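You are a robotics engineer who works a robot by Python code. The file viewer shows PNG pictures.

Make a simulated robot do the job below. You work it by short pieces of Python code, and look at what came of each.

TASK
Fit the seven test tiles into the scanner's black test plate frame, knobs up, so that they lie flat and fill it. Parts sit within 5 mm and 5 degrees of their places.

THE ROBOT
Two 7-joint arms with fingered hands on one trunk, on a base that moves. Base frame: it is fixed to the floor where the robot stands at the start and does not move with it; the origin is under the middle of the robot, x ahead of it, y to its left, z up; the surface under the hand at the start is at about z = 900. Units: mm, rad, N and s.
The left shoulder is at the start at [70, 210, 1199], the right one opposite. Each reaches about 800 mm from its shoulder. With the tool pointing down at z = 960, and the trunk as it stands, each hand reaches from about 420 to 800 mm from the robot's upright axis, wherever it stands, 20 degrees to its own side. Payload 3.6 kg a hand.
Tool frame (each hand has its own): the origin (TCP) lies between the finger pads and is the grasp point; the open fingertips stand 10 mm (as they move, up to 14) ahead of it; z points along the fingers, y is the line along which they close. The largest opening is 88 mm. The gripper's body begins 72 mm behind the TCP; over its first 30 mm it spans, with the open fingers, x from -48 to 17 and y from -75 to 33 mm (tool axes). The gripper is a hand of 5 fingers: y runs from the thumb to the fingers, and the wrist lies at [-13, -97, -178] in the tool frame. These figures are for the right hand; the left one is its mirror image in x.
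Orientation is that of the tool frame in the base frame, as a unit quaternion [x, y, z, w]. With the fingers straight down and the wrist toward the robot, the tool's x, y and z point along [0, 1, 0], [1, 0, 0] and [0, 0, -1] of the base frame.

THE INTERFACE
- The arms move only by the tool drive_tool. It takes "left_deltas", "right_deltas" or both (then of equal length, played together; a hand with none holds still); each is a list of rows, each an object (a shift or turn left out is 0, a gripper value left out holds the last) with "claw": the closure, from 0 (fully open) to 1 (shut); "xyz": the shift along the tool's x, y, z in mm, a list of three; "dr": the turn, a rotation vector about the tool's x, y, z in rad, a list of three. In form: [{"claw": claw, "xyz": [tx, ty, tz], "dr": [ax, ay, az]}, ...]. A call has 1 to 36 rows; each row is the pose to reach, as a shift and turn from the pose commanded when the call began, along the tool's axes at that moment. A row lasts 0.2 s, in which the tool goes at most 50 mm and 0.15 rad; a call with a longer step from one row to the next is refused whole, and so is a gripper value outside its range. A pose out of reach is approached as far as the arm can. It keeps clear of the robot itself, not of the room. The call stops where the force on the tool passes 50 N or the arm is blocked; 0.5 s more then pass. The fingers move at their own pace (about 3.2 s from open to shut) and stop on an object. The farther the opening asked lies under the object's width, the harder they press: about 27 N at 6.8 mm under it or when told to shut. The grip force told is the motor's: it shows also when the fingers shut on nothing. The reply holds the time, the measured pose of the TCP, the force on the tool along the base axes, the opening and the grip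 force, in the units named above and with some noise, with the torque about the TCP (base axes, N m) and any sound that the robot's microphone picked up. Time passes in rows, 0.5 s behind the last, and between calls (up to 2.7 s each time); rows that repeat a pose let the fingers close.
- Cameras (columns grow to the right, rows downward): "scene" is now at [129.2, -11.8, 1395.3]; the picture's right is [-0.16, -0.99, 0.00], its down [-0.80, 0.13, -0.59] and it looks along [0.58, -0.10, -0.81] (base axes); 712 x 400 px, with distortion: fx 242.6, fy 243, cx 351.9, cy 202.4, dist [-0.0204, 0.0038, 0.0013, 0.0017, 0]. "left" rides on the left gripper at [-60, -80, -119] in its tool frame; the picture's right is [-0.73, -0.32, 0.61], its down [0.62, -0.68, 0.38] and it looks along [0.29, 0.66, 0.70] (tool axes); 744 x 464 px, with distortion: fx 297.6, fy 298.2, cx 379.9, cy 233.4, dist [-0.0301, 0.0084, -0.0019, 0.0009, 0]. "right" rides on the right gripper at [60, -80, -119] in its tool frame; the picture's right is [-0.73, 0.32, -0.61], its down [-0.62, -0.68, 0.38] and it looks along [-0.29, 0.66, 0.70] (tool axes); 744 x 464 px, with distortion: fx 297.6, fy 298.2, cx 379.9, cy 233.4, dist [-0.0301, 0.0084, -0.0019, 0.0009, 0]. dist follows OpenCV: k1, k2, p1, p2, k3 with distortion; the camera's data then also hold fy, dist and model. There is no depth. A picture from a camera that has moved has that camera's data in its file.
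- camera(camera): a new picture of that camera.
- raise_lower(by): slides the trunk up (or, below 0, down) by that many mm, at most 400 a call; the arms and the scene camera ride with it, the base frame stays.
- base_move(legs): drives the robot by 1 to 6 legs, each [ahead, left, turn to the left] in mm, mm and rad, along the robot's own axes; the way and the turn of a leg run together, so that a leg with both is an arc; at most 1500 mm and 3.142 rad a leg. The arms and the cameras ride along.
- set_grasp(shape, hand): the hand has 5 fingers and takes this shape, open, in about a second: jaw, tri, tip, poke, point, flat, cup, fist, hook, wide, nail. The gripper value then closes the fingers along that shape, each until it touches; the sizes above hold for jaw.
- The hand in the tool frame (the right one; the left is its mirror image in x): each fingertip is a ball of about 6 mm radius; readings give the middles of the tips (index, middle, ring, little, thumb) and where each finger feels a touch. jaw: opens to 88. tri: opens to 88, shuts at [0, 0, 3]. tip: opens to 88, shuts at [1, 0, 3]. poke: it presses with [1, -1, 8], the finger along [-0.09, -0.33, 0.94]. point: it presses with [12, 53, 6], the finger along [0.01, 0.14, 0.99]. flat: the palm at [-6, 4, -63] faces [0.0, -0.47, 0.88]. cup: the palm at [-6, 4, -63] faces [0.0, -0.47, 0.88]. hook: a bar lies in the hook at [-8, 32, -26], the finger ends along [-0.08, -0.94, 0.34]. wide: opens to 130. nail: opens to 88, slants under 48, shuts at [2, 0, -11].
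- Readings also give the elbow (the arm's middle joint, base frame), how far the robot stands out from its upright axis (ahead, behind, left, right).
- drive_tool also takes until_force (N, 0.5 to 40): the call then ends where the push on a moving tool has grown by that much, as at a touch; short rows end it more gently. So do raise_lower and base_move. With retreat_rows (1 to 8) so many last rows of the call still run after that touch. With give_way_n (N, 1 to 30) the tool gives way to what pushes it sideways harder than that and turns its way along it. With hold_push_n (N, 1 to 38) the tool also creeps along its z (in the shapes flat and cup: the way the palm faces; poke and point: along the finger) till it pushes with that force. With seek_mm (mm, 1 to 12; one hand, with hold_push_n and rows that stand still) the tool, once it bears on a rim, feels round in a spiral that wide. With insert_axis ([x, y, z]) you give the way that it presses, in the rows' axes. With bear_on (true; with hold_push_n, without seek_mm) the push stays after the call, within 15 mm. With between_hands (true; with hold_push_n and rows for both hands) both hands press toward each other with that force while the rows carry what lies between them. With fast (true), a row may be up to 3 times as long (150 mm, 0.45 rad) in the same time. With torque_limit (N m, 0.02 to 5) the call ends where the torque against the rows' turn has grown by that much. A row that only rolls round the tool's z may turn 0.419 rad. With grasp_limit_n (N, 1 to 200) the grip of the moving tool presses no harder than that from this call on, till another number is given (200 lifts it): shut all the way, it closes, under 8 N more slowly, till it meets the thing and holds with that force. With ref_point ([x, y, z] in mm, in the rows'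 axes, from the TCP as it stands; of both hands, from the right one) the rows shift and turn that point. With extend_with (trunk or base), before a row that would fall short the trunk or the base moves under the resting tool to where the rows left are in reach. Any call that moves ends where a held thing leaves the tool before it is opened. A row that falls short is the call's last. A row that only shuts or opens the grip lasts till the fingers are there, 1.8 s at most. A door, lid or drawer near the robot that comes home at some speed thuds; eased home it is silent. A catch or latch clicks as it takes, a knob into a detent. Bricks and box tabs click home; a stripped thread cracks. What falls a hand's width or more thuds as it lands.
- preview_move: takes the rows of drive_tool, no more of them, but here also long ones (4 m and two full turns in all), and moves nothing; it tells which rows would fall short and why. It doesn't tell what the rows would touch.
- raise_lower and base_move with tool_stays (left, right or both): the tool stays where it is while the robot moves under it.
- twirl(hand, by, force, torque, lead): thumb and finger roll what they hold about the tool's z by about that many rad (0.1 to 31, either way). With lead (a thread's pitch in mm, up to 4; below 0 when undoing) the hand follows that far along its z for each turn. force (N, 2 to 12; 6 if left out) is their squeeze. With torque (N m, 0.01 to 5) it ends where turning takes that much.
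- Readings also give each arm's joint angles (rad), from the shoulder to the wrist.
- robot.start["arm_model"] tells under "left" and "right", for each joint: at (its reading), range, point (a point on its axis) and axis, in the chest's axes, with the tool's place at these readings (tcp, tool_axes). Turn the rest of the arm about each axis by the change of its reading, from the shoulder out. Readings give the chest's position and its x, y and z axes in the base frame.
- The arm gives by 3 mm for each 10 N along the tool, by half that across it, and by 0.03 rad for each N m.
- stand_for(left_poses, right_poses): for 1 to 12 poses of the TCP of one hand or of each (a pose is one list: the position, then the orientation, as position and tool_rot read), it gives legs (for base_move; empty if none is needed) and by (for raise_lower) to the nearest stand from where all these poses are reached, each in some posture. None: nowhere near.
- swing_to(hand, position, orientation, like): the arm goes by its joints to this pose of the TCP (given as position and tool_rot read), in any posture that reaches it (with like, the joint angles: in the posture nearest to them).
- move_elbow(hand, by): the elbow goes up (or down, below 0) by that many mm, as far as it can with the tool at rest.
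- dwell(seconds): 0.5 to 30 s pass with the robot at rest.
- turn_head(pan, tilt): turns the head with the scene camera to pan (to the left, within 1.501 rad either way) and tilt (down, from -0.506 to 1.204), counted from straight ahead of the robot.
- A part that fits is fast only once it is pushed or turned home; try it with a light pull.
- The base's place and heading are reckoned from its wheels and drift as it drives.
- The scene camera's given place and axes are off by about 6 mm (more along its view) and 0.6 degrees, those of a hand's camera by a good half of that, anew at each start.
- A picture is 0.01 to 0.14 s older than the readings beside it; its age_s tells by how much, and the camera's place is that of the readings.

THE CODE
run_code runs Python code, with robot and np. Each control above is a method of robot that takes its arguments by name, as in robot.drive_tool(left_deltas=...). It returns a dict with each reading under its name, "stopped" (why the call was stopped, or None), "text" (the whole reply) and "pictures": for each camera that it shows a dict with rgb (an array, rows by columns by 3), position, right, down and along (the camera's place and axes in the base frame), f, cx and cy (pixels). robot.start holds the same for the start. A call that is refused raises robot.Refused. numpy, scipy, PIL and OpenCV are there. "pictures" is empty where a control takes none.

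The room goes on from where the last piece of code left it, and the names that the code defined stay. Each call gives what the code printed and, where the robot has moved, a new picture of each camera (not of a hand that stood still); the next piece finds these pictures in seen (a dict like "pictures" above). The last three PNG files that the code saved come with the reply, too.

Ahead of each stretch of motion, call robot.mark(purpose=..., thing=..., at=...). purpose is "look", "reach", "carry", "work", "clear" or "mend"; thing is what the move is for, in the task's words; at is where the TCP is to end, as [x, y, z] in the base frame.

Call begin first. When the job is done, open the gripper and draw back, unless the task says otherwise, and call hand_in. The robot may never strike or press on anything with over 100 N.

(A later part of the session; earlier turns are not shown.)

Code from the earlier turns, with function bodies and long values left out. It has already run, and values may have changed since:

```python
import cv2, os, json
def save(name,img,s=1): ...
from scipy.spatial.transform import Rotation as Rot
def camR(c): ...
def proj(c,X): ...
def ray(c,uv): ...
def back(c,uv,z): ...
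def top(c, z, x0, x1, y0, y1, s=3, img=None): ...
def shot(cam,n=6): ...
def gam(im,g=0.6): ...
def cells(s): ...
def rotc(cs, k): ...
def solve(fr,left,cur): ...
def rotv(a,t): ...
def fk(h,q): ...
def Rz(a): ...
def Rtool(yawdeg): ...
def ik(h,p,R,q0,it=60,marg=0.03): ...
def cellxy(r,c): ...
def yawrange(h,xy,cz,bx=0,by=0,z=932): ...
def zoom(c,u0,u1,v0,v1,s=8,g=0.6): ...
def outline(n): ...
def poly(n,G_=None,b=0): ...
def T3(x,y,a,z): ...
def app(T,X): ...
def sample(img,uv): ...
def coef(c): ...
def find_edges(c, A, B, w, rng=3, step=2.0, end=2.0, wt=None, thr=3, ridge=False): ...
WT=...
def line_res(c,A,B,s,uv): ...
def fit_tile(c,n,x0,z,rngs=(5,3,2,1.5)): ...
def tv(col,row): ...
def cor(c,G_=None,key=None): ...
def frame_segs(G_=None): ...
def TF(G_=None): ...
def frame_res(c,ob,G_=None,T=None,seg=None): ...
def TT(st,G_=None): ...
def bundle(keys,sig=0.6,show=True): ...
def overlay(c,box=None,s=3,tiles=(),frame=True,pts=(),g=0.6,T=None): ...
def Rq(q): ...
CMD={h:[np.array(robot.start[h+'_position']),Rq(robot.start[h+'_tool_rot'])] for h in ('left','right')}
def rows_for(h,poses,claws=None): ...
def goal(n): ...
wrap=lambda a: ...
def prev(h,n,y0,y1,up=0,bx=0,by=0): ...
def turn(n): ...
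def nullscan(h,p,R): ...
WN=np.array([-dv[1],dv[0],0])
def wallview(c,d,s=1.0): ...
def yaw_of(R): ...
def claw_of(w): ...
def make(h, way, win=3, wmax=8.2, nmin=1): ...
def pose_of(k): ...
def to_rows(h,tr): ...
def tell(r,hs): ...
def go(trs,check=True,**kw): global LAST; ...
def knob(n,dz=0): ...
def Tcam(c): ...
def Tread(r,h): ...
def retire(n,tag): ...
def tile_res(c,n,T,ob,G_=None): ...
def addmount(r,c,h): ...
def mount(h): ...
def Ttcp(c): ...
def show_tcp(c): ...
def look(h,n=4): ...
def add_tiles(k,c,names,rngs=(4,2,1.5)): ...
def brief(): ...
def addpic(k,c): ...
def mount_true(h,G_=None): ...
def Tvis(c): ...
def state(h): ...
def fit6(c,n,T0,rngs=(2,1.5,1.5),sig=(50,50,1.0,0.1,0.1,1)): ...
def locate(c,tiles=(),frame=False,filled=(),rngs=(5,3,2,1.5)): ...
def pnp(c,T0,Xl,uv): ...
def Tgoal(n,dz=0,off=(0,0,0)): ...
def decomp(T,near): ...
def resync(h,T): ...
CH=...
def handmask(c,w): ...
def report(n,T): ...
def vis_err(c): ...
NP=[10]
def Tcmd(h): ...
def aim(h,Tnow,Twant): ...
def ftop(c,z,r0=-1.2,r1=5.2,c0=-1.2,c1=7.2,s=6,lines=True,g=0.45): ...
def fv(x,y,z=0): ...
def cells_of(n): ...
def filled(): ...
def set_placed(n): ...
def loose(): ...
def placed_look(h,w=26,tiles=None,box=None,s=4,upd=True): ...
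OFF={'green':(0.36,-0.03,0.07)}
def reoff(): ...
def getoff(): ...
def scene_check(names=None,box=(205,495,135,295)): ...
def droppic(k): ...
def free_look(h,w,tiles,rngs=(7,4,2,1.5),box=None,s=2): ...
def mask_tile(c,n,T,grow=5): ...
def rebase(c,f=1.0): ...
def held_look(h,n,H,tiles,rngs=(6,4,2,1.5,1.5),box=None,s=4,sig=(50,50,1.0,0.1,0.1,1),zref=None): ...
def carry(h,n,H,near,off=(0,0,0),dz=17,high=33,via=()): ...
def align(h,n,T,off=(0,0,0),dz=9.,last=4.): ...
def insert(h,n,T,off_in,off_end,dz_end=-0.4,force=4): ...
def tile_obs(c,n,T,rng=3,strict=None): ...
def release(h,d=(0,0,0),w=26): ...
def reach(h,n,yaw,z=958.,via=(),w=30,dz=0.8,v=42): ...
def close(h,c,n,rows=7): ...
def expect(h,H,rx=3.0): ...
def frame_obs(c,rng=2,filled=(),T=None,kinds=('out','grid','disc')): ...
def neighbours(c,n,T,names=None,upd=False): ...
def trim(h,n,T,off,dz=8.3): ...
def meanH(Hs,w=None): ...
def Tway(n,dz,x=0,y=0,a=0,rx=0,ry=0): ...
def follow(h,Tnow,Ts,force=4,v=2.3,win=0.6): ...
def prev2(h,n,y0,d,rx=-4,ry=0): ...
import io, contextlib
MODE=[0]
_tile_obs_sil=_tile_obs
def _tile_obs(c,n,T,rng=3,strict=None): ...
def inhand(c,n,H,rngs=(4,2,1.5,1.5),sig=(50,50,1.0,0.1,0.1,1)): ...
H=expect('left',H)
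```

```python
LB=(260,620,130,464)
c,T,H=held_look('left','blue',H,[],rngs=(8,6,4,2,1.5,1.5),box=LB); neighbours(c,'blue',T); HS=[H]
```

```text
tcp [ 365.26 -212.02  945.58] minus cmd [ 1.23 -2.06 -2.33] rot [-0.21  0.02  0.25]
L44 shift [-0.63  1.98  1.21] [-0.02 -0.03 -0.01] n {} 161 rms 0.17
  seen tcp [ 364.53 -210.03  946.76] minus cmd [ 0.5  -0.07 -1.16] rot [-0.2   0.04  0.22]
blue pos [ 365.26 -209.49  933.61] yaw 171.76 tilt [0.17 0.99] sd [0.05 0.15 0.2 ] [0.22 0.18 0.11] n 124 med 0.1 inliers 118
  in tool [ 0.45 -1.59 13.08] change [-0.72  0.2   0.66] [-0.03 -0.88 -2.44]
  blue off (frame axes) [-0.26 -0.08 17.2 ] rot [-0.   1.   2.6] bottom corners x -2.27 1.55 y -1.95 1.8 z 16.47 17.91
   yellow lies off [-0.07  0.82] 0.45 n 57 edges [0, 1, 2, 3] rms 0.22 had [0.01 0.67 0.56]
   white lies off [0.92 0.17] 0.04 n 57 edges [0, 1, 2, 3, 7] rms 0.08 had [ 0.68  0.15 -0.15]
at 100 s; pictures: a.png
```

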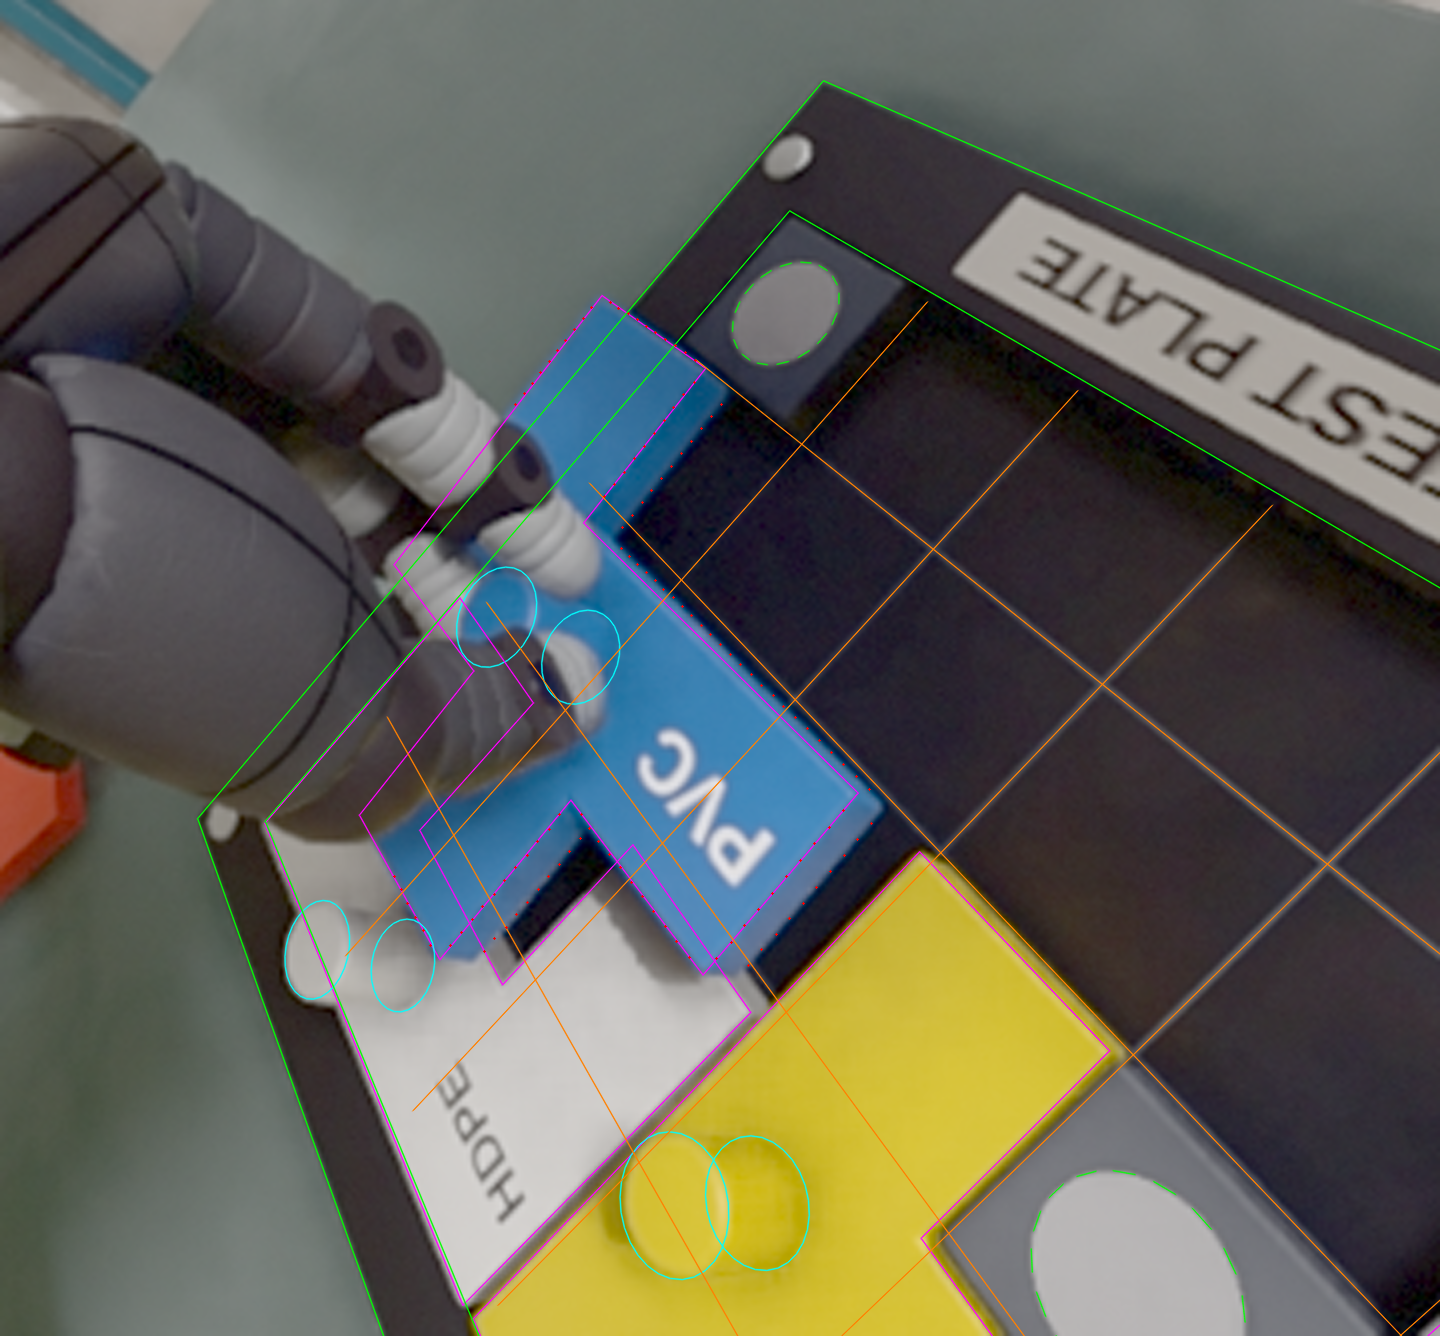

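```python
OFF['white']=(0.8,0.15,-0.05); reoff()
r=align('left','blue',T,(0.4,0.25,0),dz=9.0)
```

```text
{'p': array([ 364.4687, -209.6437,  939.6961]), 'yaw': np.float64(-117.04104056114605), 'tilt': array([-0.0552,  0.0096,  0.    ])}
left t 100.9 pos [364.2, -209.2, 939.8] err [-0.3  0.4  0.1] yaw -116.9 roterr [0.01 0.1  0.19] F [0.1, -0.5, -1.0] M [-0.03, 0.01, -0.01] w 5.3 gf 7.8
   q [1.368, -0.033, -1.613, 1.456, 1.784, -0.923, -0.696] elbow [368.3, 171.3, 1135.4] chest [2.8, -2.3, 1199.1]
   stopped None {'left_touch': [[-4.2, 3.3, 2.9], [5.1, 4.7, 3.4], None, None, [-0.1, -7.4, 2.4]], "left joints allow a turn about the tool's z of": [0.873, -2.094]}
at 101 s; pictures: scene, left
```

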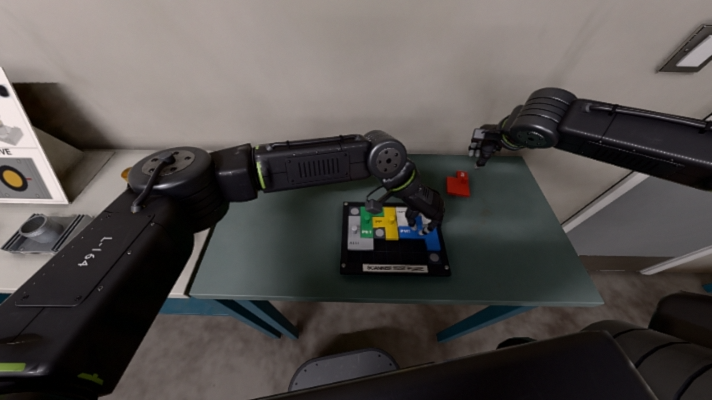

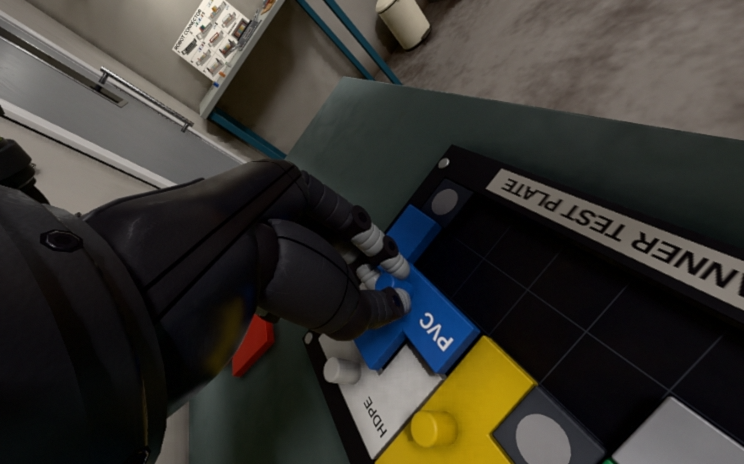

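```python
c,T,H=held_look('left','blue',H,[],rngs=(4,2,1.5,1.5),box=LB); neighbours(c,'blue',T); HS.append(H)
```

```text
tcp [ 365.03 -210.81  939.43] minus cmd [ 0.56 -1.17 -0.26] rot [ 0.01 -0.05  0.2 ]
L45 shift [-1.08  2.1   0.31] [-0.05 -0.03  0.02] n {} 164 rms 0.17
  seen tcp [ 363.81 -208.72  939.73] minus cmd [-0.66  0.93  0.04] rot [0.02 0.   0.18]
blue pos [ 364.87 -208.32  926.49] yaw 169.07 tilt [0.09 0.23] sd [0.05 0.15 0.2 ] [0.24 0.18 0.11] n 124 med 0.11 inliers 118
  in tool [ 0.55 -1.53 13.19] change [0.11 0.06 0.12] [-0.23 -0.19  0.05]
  blue off (frame axes) [-0.86  0.99 10.08] rot [ 0.05  0.24 -0.1 ] bottom corners x -0.96 -0.83 y 0.93 1.07 z 9.89 10.24
   yellow lies off [-0.03  0.82] 0.47 n 49 edges [0, 1, 2, 3] rms 0.16 had [0.01 0.67 0.56]
   white lies off [0.98 0.18] -0.0 n 48 edges [0, 7] rms 0.07 had [ 0.8   0.15 -0.05]
at 101 s; pictures: a.png
```

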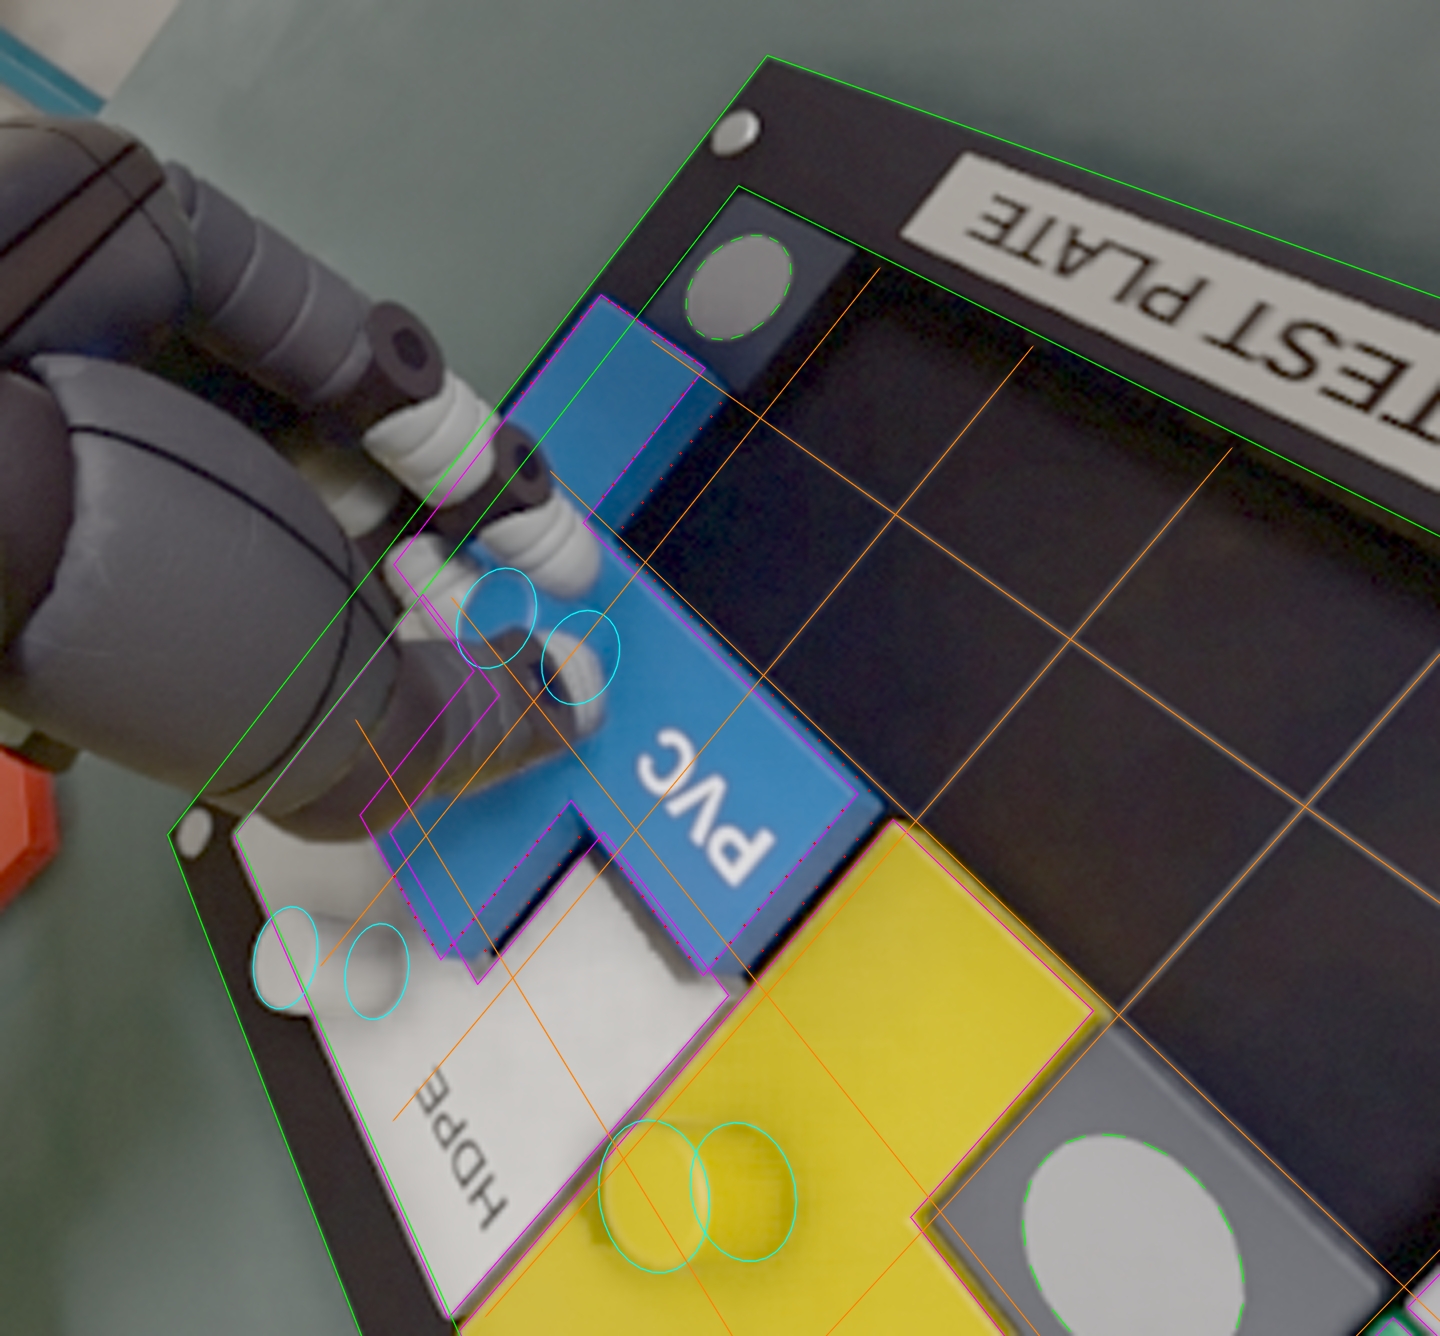

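```python
r=follow('left',T,[Tway('blue',8.3,0.4,0.2),Tway('blue',3.5,0.4,0.2),Tway('blue',1.2,1.2,-0.5),Tway('blue',0.2,1.2,-0.5)])
```

```text
left t 102.2 pos [366.4, -210.2, 930.1] err [0.2 1.3 0.3] yaw -116.9 roterr [0.11 0.32 0.09] F [0.8, 0.1, 1.0] M [0.0, -0.02, 0.01] w 5.3 gf 7.5
   q [1.347, -0.042, -1.618, 1.433, 1.778, -0.92, -0.717] elbow [366.5, 171.2, 1129.9] chest [2.8, -2.4, 1199.1]
   stopped None {'left_touch': [[-4.4, 3.2, 2.5], [5.0, 4.9, 3.0], None, None, [0.3, -6.8, 1.9]], "left joints allow a turn about the tool's z of": [0.873, -2.094]}
[[-8.3, 4.4, 2.4], [6.9, 6.5, 2.8], [21.6, -4.5, -54.5], [31.1, -5.8, -59.2], [-1.0, -10.7, 2.3]]
at 102 s; pictures: scene, left
```

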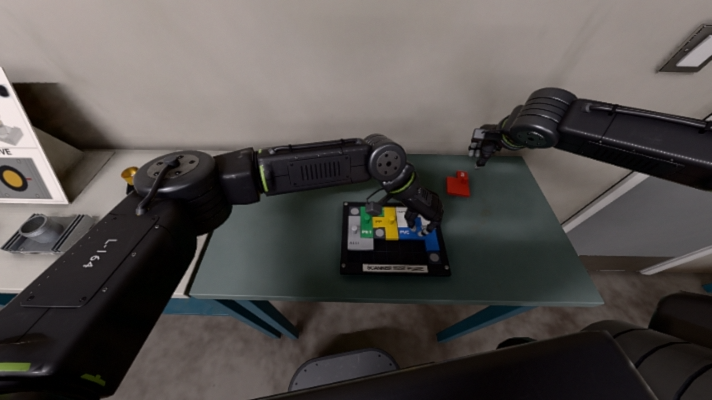

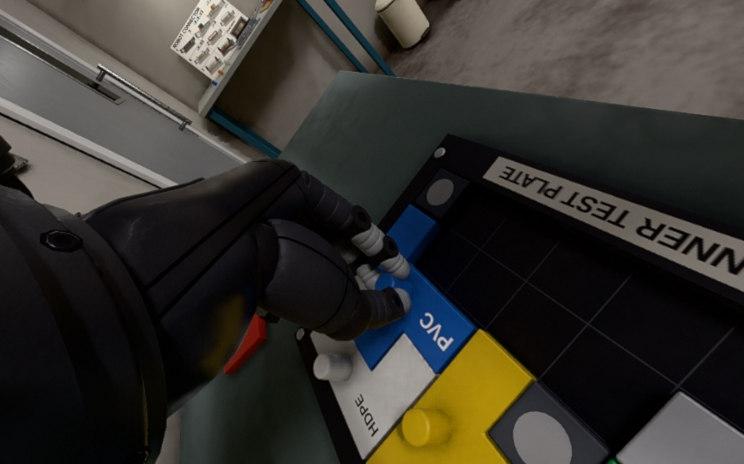

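```python
c,T,H=held_look('left','blue',H,[],rngs=(3,2,1.5,1.5),box=LB); neighbours(c,'blue',T)
```

```text
tcp [ 365.3  -211.48  930.94] minus cmd [-0.87 -0.01  1.12] rot [-0.02  0.27  0.01]
L46 shift [ 0.44  1.48 -0.27] [ 0.05 -0.03  0.02] n {} 181 rms 0.14
  seen tcp [ 365.8  -209.9   930.58] minus cmd [-0.36  1.57  0.76] rot [0.02 0.26 0.04]
blue pos [ 366.78 -210.15  916.65] yaw 169.02 tilt [-0.48  0.33] sd [0.05 0.19 0.24] [0.27 0.2  0.12] n 104 med 0.12 inliers 104
  in tool [ 0.75 -0.99 13.91] change [0.2  0.54 0.72] [-0.47  0.16  0.01]
  blue off (frame axes) [ 1.36 -0.44  0.24] rot [-0.54  0.23 -0.14] bottom corners x 1.23 1.43 y -0.61 -0.4 z -0.2 0.79
   yellow lies off [-0.06  0.79] 0.41 n 44 edges [0, 1, 2, 3] rms 0.1 had [0.01 0.67 0.56]
   white lies off [0.97 0.13] 0.02 n 47 edges [0, 7] rms 0.06 had [ 0.8   0.15 -0.05]
at 102 s; pictures: a.png
```

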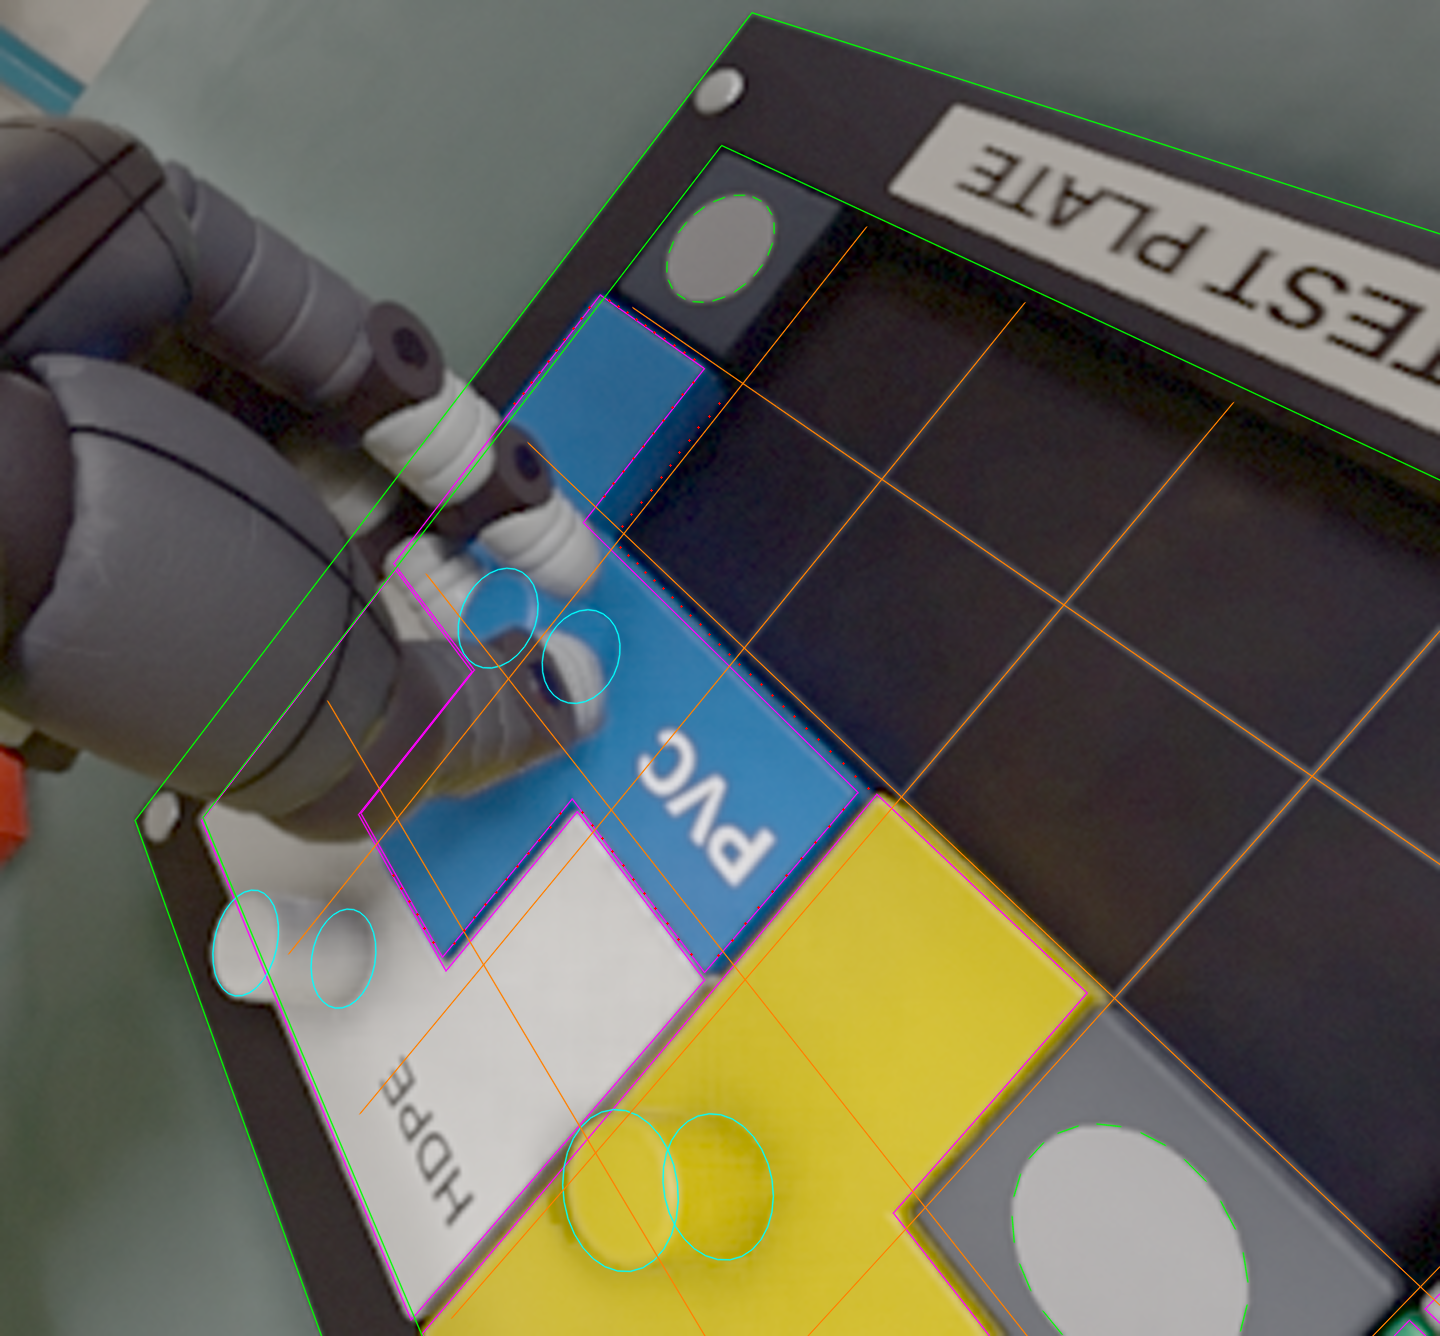

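```python
robot.mark(purpose='clear',thing='blue test tile',at=[float(a) for a in CMD['left'][0]])
r=release('left',w=27)
```

```text
left t 103.8 pos [366.2, -211.5, 928.3] err [ 0.  -0.  -1.5] yaw -117.0 roterr [ 0.19  0.18 -0.01] F [-0.7, 0.6, -0.1] M [0.0, 0.02, 0.01] w 27.0 gf 0.0
   q [1.347, -0.042, -1.62, 1.431, 1.777, -0.92, -0.717] elbow [366.5, 171.2, 1129.9] chest [2.7, -2.3, 1199.1]
   stopped None {'left_mean force': [0.07, -0.04, 0.4], 'right_mean force': [-0.06, -0.08, -0.08], "left joints allow a turn about the tool's z of": [0.873, -2.094]}
at 104 s; pictures: scene, left
```

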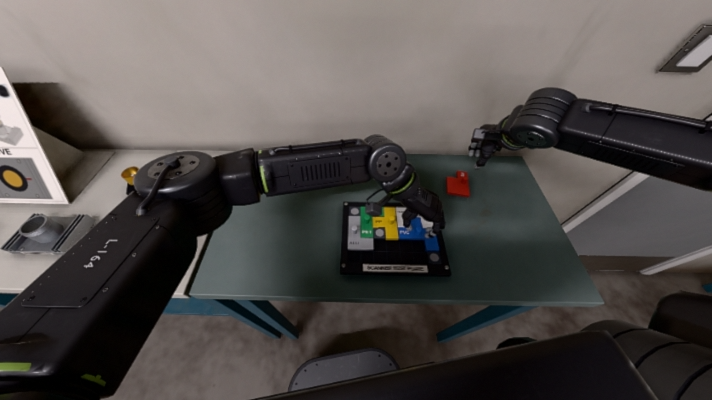

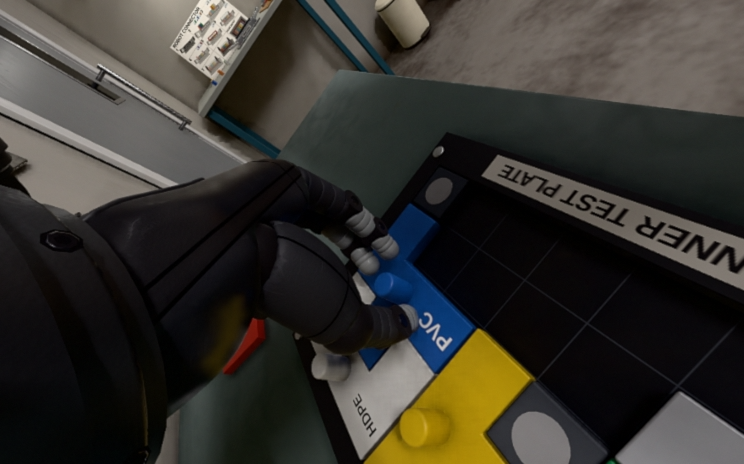

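```python
set_placed('blue'); OFF['blue']=(1.3,-.45,0); reoff(); c=placed_look('left',27,tiles=[],box=LB,upd=False); cL=c
cs=look('scene'); NP[0]+=1; addpic(f'S{NP[0]}',cs); droppic(cs['key'])
box=(360,480,120,250); im=overlay(cor(cs),box,9,frame=False,g=0.45); Tt=Tvis(c)
for y,col in ((35,(0,255,0)),(47,(255,0,0))):
    for x in (-15,10):
        q=((proj(cor(cs),app(Tt,[[x,y,z] for z in (10,-100)]))-[box[0],box[2]]+.5)*9).astype(np.int32); cv2.polylines(im,[q],False,col,1,cv2.LINE_AA)
save('b.png',im)
for y0 in (25,35,45): print(y0,prev2('left','brown',y0,turn('brown')-3)[:300])
```

```text
tcp [ 366.64 -211.28  929.25] minus cmd [ 0.47  0.2  -0.57] rot [0.07 0.27 0.09]
L47 shift [-0.86  1.42 -0.11] [ 0.01  0.   -0.01] n {} 177 rms 0.14
  seen tcp [ 365.8  -209.85  929.14] minus cmd [-0.37  1.62 -0.68] rot [0.08 0.25 0.09]
   yellow lies off [-0.03  0.82] 0.48 n 57 edges 4 rms 0.1
   white lies off [0.95 0.19] 0.11 n 58 edges 5 rms 0.14
   blue lies off [ 1.15 -0.1 ] -0.23 n 93 edges 9 rms 0.17
25 every row is in reach
35 every row is in reach
45 every row is in reach
at 104 s; pictures: scene, a.png, b.png
```

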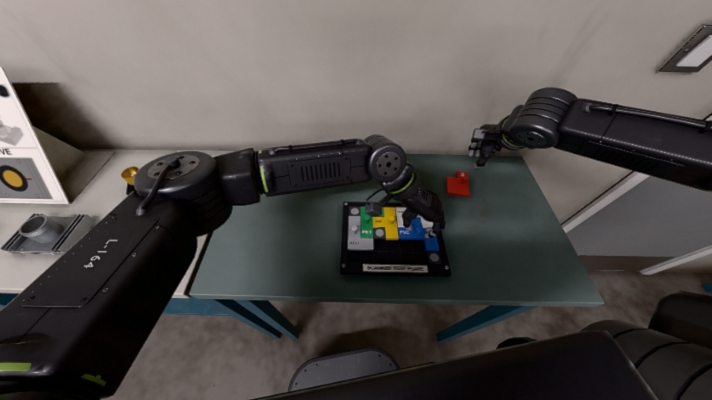

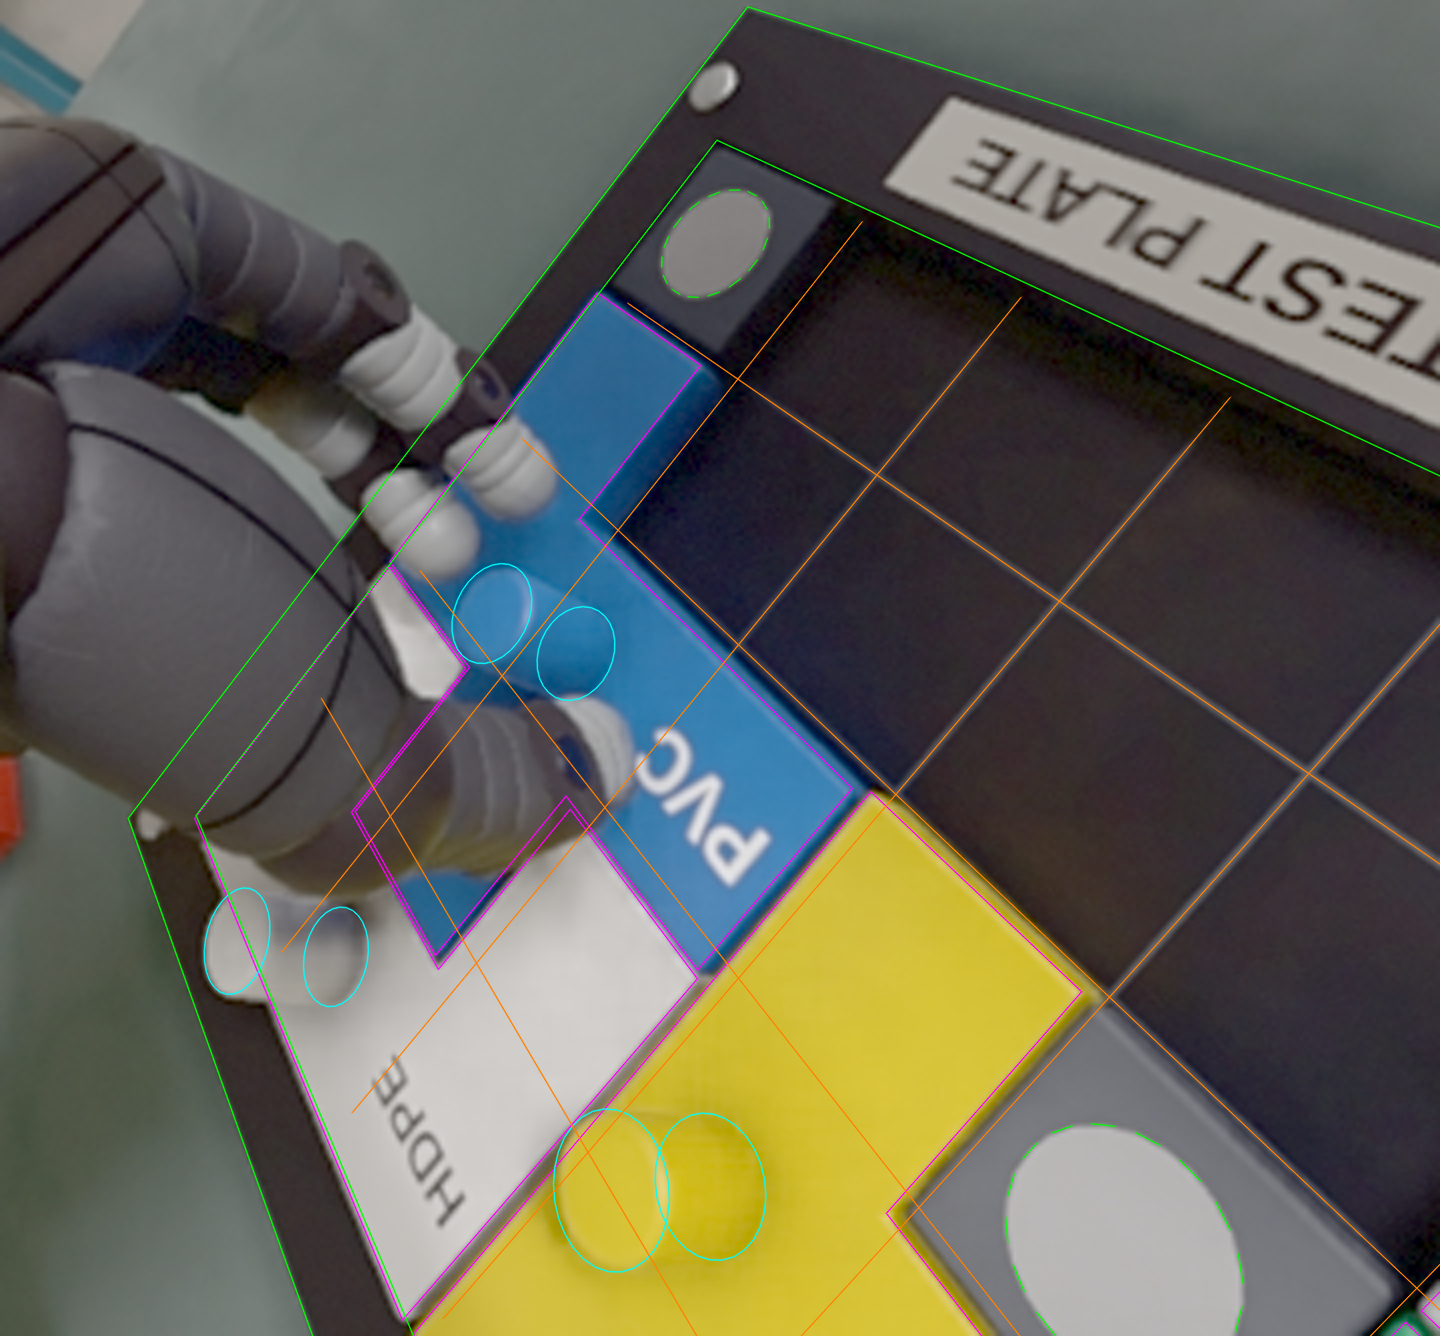

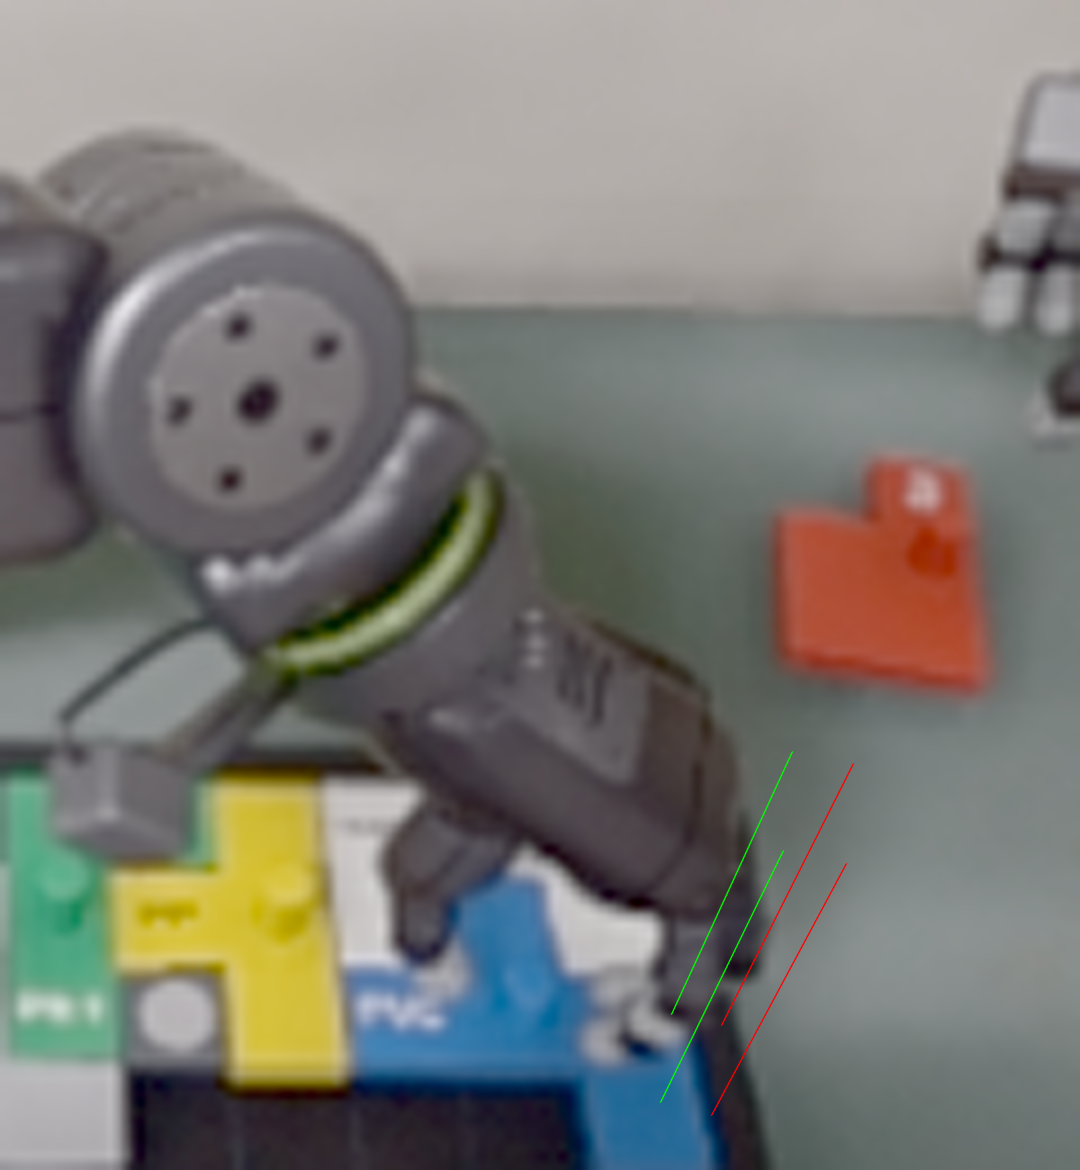

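```python
OFF['blue']=(1.15,-0.1,-0.23); OFF['yellow']=(0,0.75,0.5); OFF['white']=(0.9,0.15,0); reoff()
robot.mark(purpose='reach',thing='brown test tile',at=[float(a) for a in knob('brown',0.8)])
up=CMD['left'][0].copy(); up[2]=962
tr=make('left',[dict(p=up,v=15),dict(p=knob('brown',36)-WN*22,yaw=45,tilt=np.zeros(3),v=30),dict(p=knob('brown',24)-WN*9,v=12)],win=2); print(len(tr))
r=go({'left':tr})
```

```text
26
left t 109.4 pos [642.2, 45.2, 947.9] err [ 0.3 -0.4  0.3] yaw 44.7 roterr [-0.15 -0.06 -0.28] F [0.3, 0.1, 0.3] M [0.02, 0.02, 0.0] w 27.0 gf 0.1
   q [1.716, 0.023, -2.121, 1.077, 1.325, -1.335, 1.925] elbow [378.9, 192.3, 1225.6] chest [3.1, -1.9, 1199.3]
   stopped None {"left joints allow a turn about the tool's z of": [2.443, -0.349]}
at 109 s; pictures: scene, left
```

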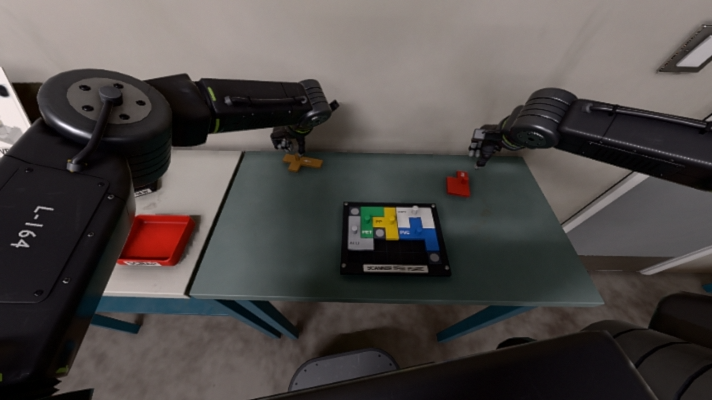

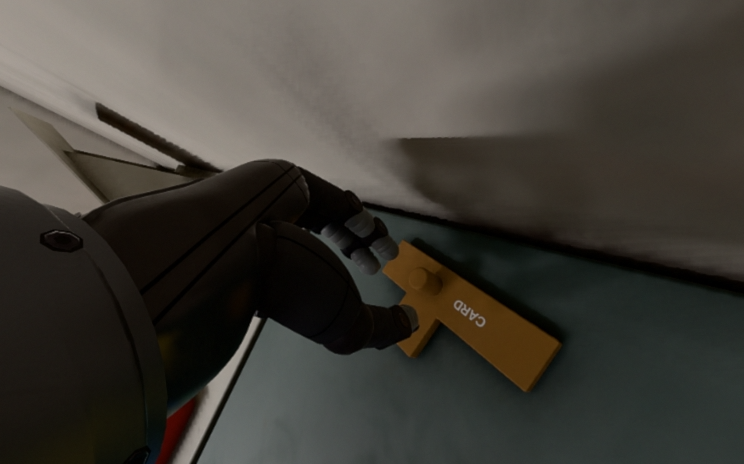

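```python
c=free_look('left',27,['brown'],rngs=(7,4,2,1.5)); print('tile in tool',(np.linalg.inv(Tvis(c))@TT('brown'))[:3,3])
```

```text
tcp [641.73  46.59 946.5 ] minus cmd [-0.16  1.02 -1.05] rot [-0.17  0.03 -0.26]
L49 shift [-0.65 -0.42  0.23] [0.03 0.04 0.01] n {'brown': 134} 0 rms 0.18
  seen tcp [640.98  46.24 946.77] minus cmd [-0.91  0.67 -0.78] rot [-0.14  0.05 -0.22]
tile in tool [-8.5439  5.2871 36.2163]
at 109 s; pictures: a.png
```

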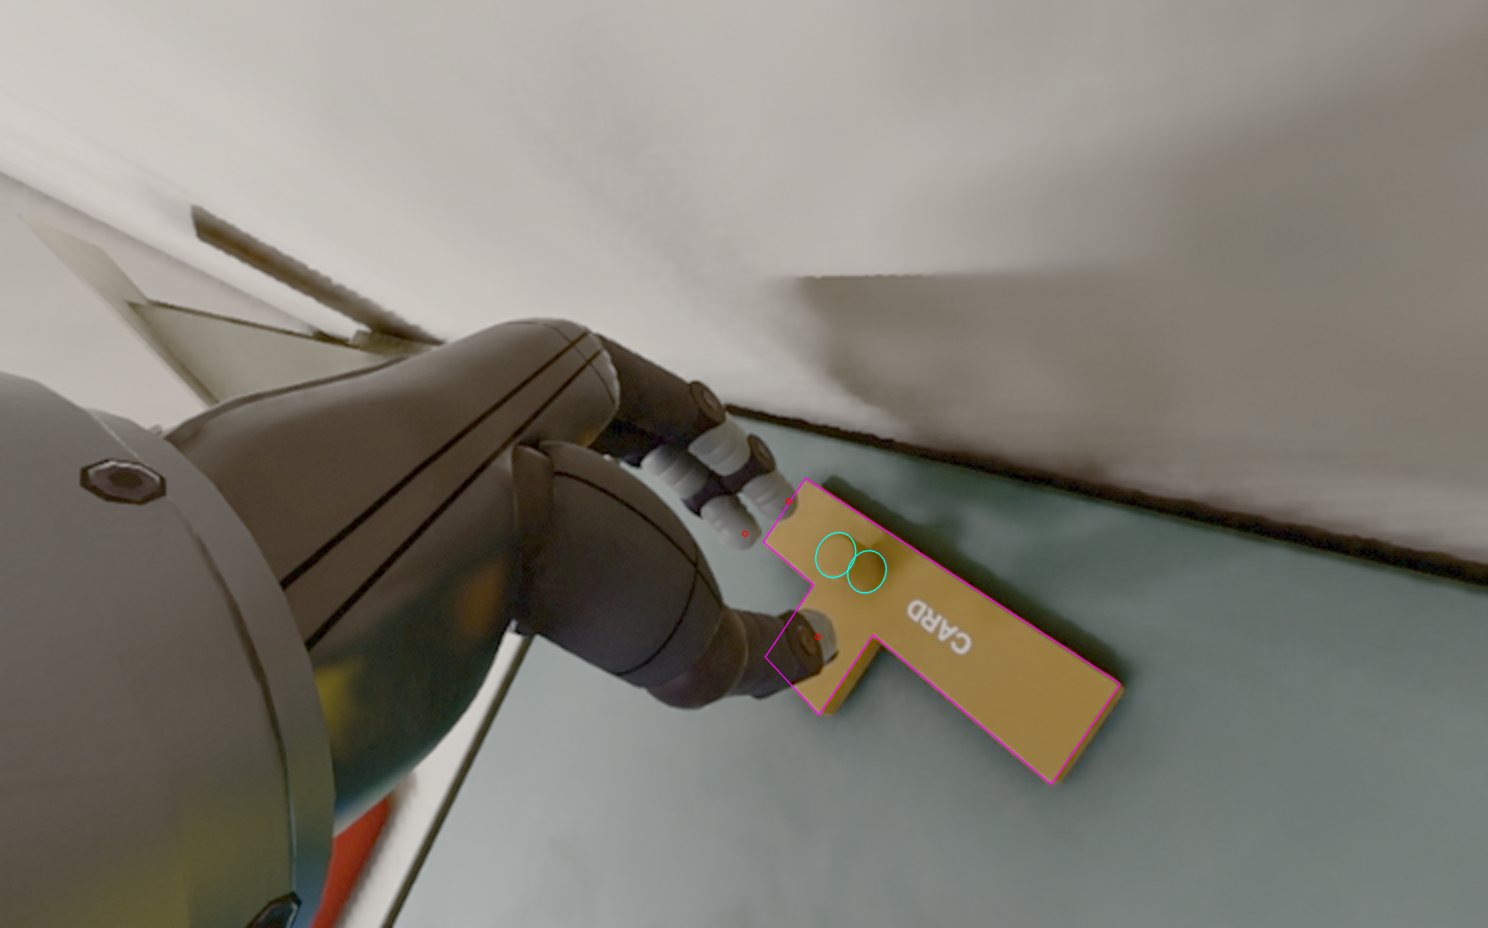

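```python
rebase(c,0.5)
r=go({'left':make('left',[dict(p=knob('brown',17),v=5),dict(p=knob('brown',0.3),v=5)],win=1)},until_force=5)
```

```text
left t 111.3 pos [652.1, 43.6, 923.4] err [ 1.4 -0.2 -0.5] yaw 44.7 roterr [-0.15 -0.06 -0.28] F [-0.3, -0.8, 0.1] M [-0.01, 0.01, -0.02] w 27.0 gf 0.1
   q [1.644, -0.021, -2.124, 0.958, 1.302, -1.3, 1.887] elbow [376.0, 182.8, 1204.3] chest [3.2, -1.9, 1199.3]
   stopped None {"left joints allow a turn about the tool's z of": [1.396, -0.349]}
at 111 s; pictures: scene, left
```

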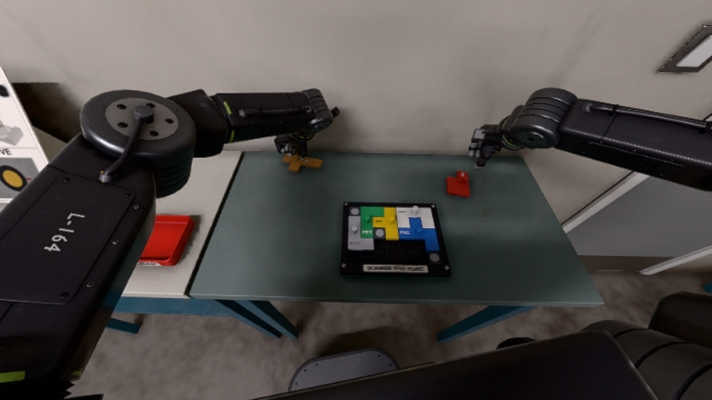

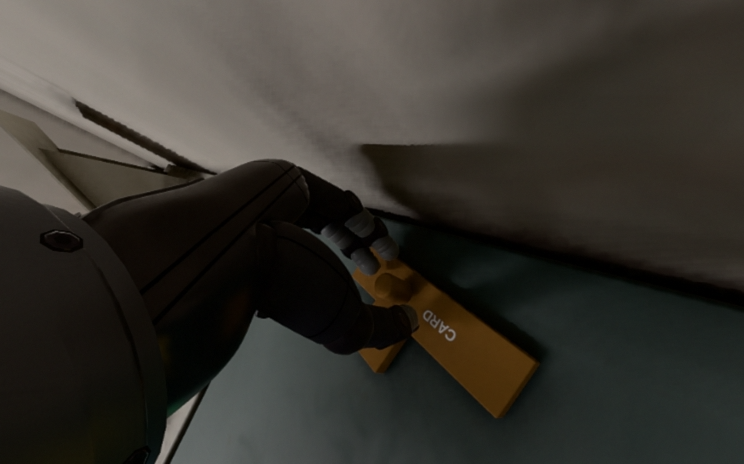

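```python
c=free_look('left',27,['brown'],rngs=(5,3,2,1.5),box=(300,600,180,420),s=4); print('tile in tool',(np.linalg.inv(Tvis(c))@TT('brown'))[:3,3])
```

```text
tcp [651.64  43.66 923.23] minus cmd [ 0.93 -0.14 -0.63] rot [-0.23 -0.09 -0.24]
L50 shift [ 0.46 -0.58  0.79] [-0.01 -0.    0.03] n {'brown': 106} 0 rms 0.27
  seen tcp [652.13  43.07 924.01] minus cmd [ 1.41 -0.74  0.16] rot [-0.24 -0.12 -0.22]
tile in tool [ 1.5809 -0.4621 13.4524]
at 111 s; pictures: a.png
```

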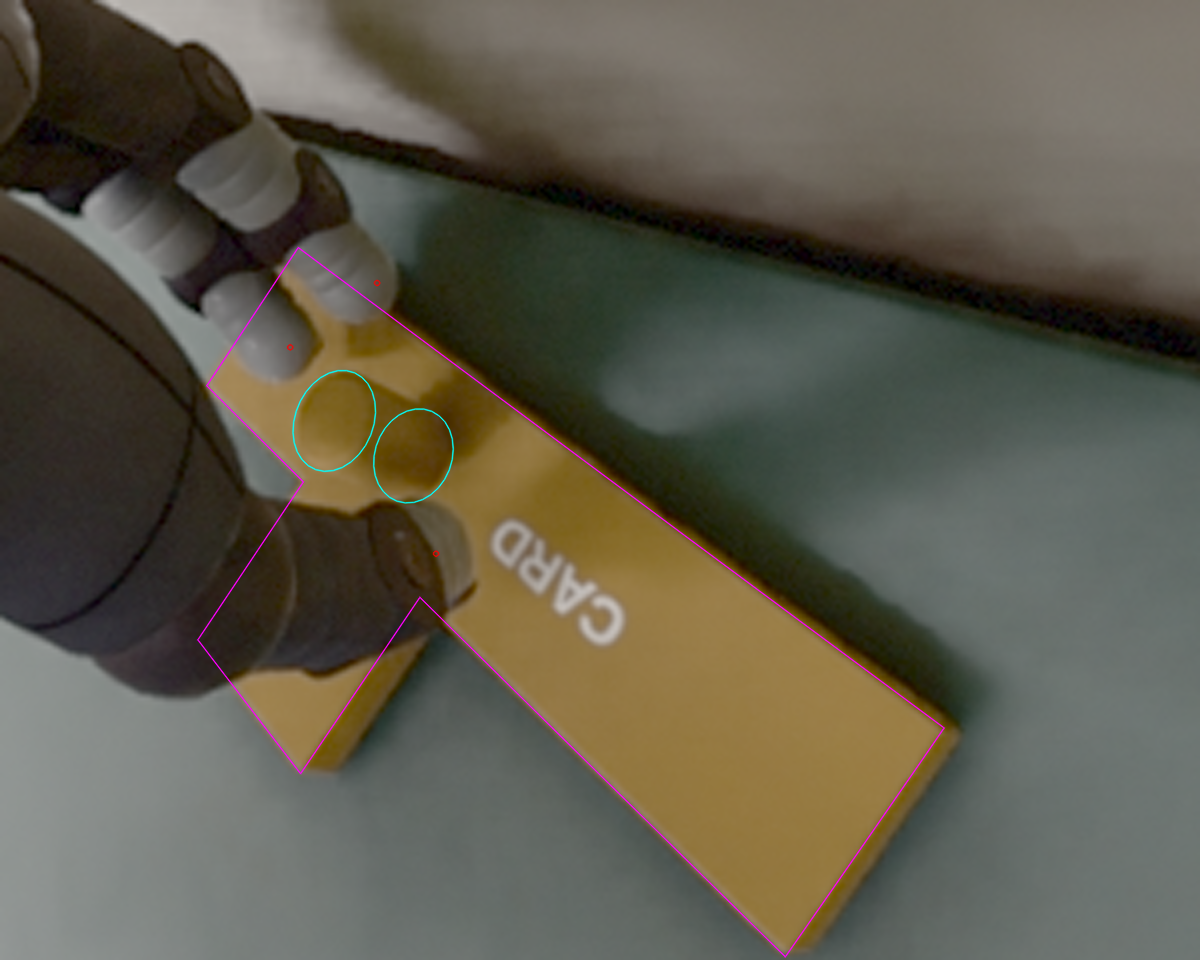

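```python
r=close('left',c,'brown')
```

```text
left t 113.3 pos [651.4, 44.6, 923.5] err [ 1.6 -0.2 -0.4] yaw 44.7 roterr [-0.15 -0.06 -0.28] F [-0.1, 0.4, 0.4] M [0.02, -0.01, 0.04] w 2.4 gf 8.3
   q [1.648, -0.014, -2.124, 0.972, 1.3, -1.3, 1.894] elbow [377.6, 183.5, 1207.2] chest [3.2, -1.9, 1199.3]
   stopped None {'left_mean force': [-0.02, -0.17, 0.02], 'left_touch': [[-5.0, 3.1, 4.8], [4.4, 3.8, 4.3], None, None, [0.9, -7.4, 2.4]], 'right_mean force': [0.22, -0.04, -0.03], "left joints allow a turn about the tool's z of": [1.396, -0.349]}
[[-8.1, 4.6, 4.7], [7.0, 7.4, 2.8], [21.4, -6.8, -52.2], [30.3, -6.0, -55.5], [0.4, -11.7, 3.3]]
at 113 s; pictures: scene, left
```

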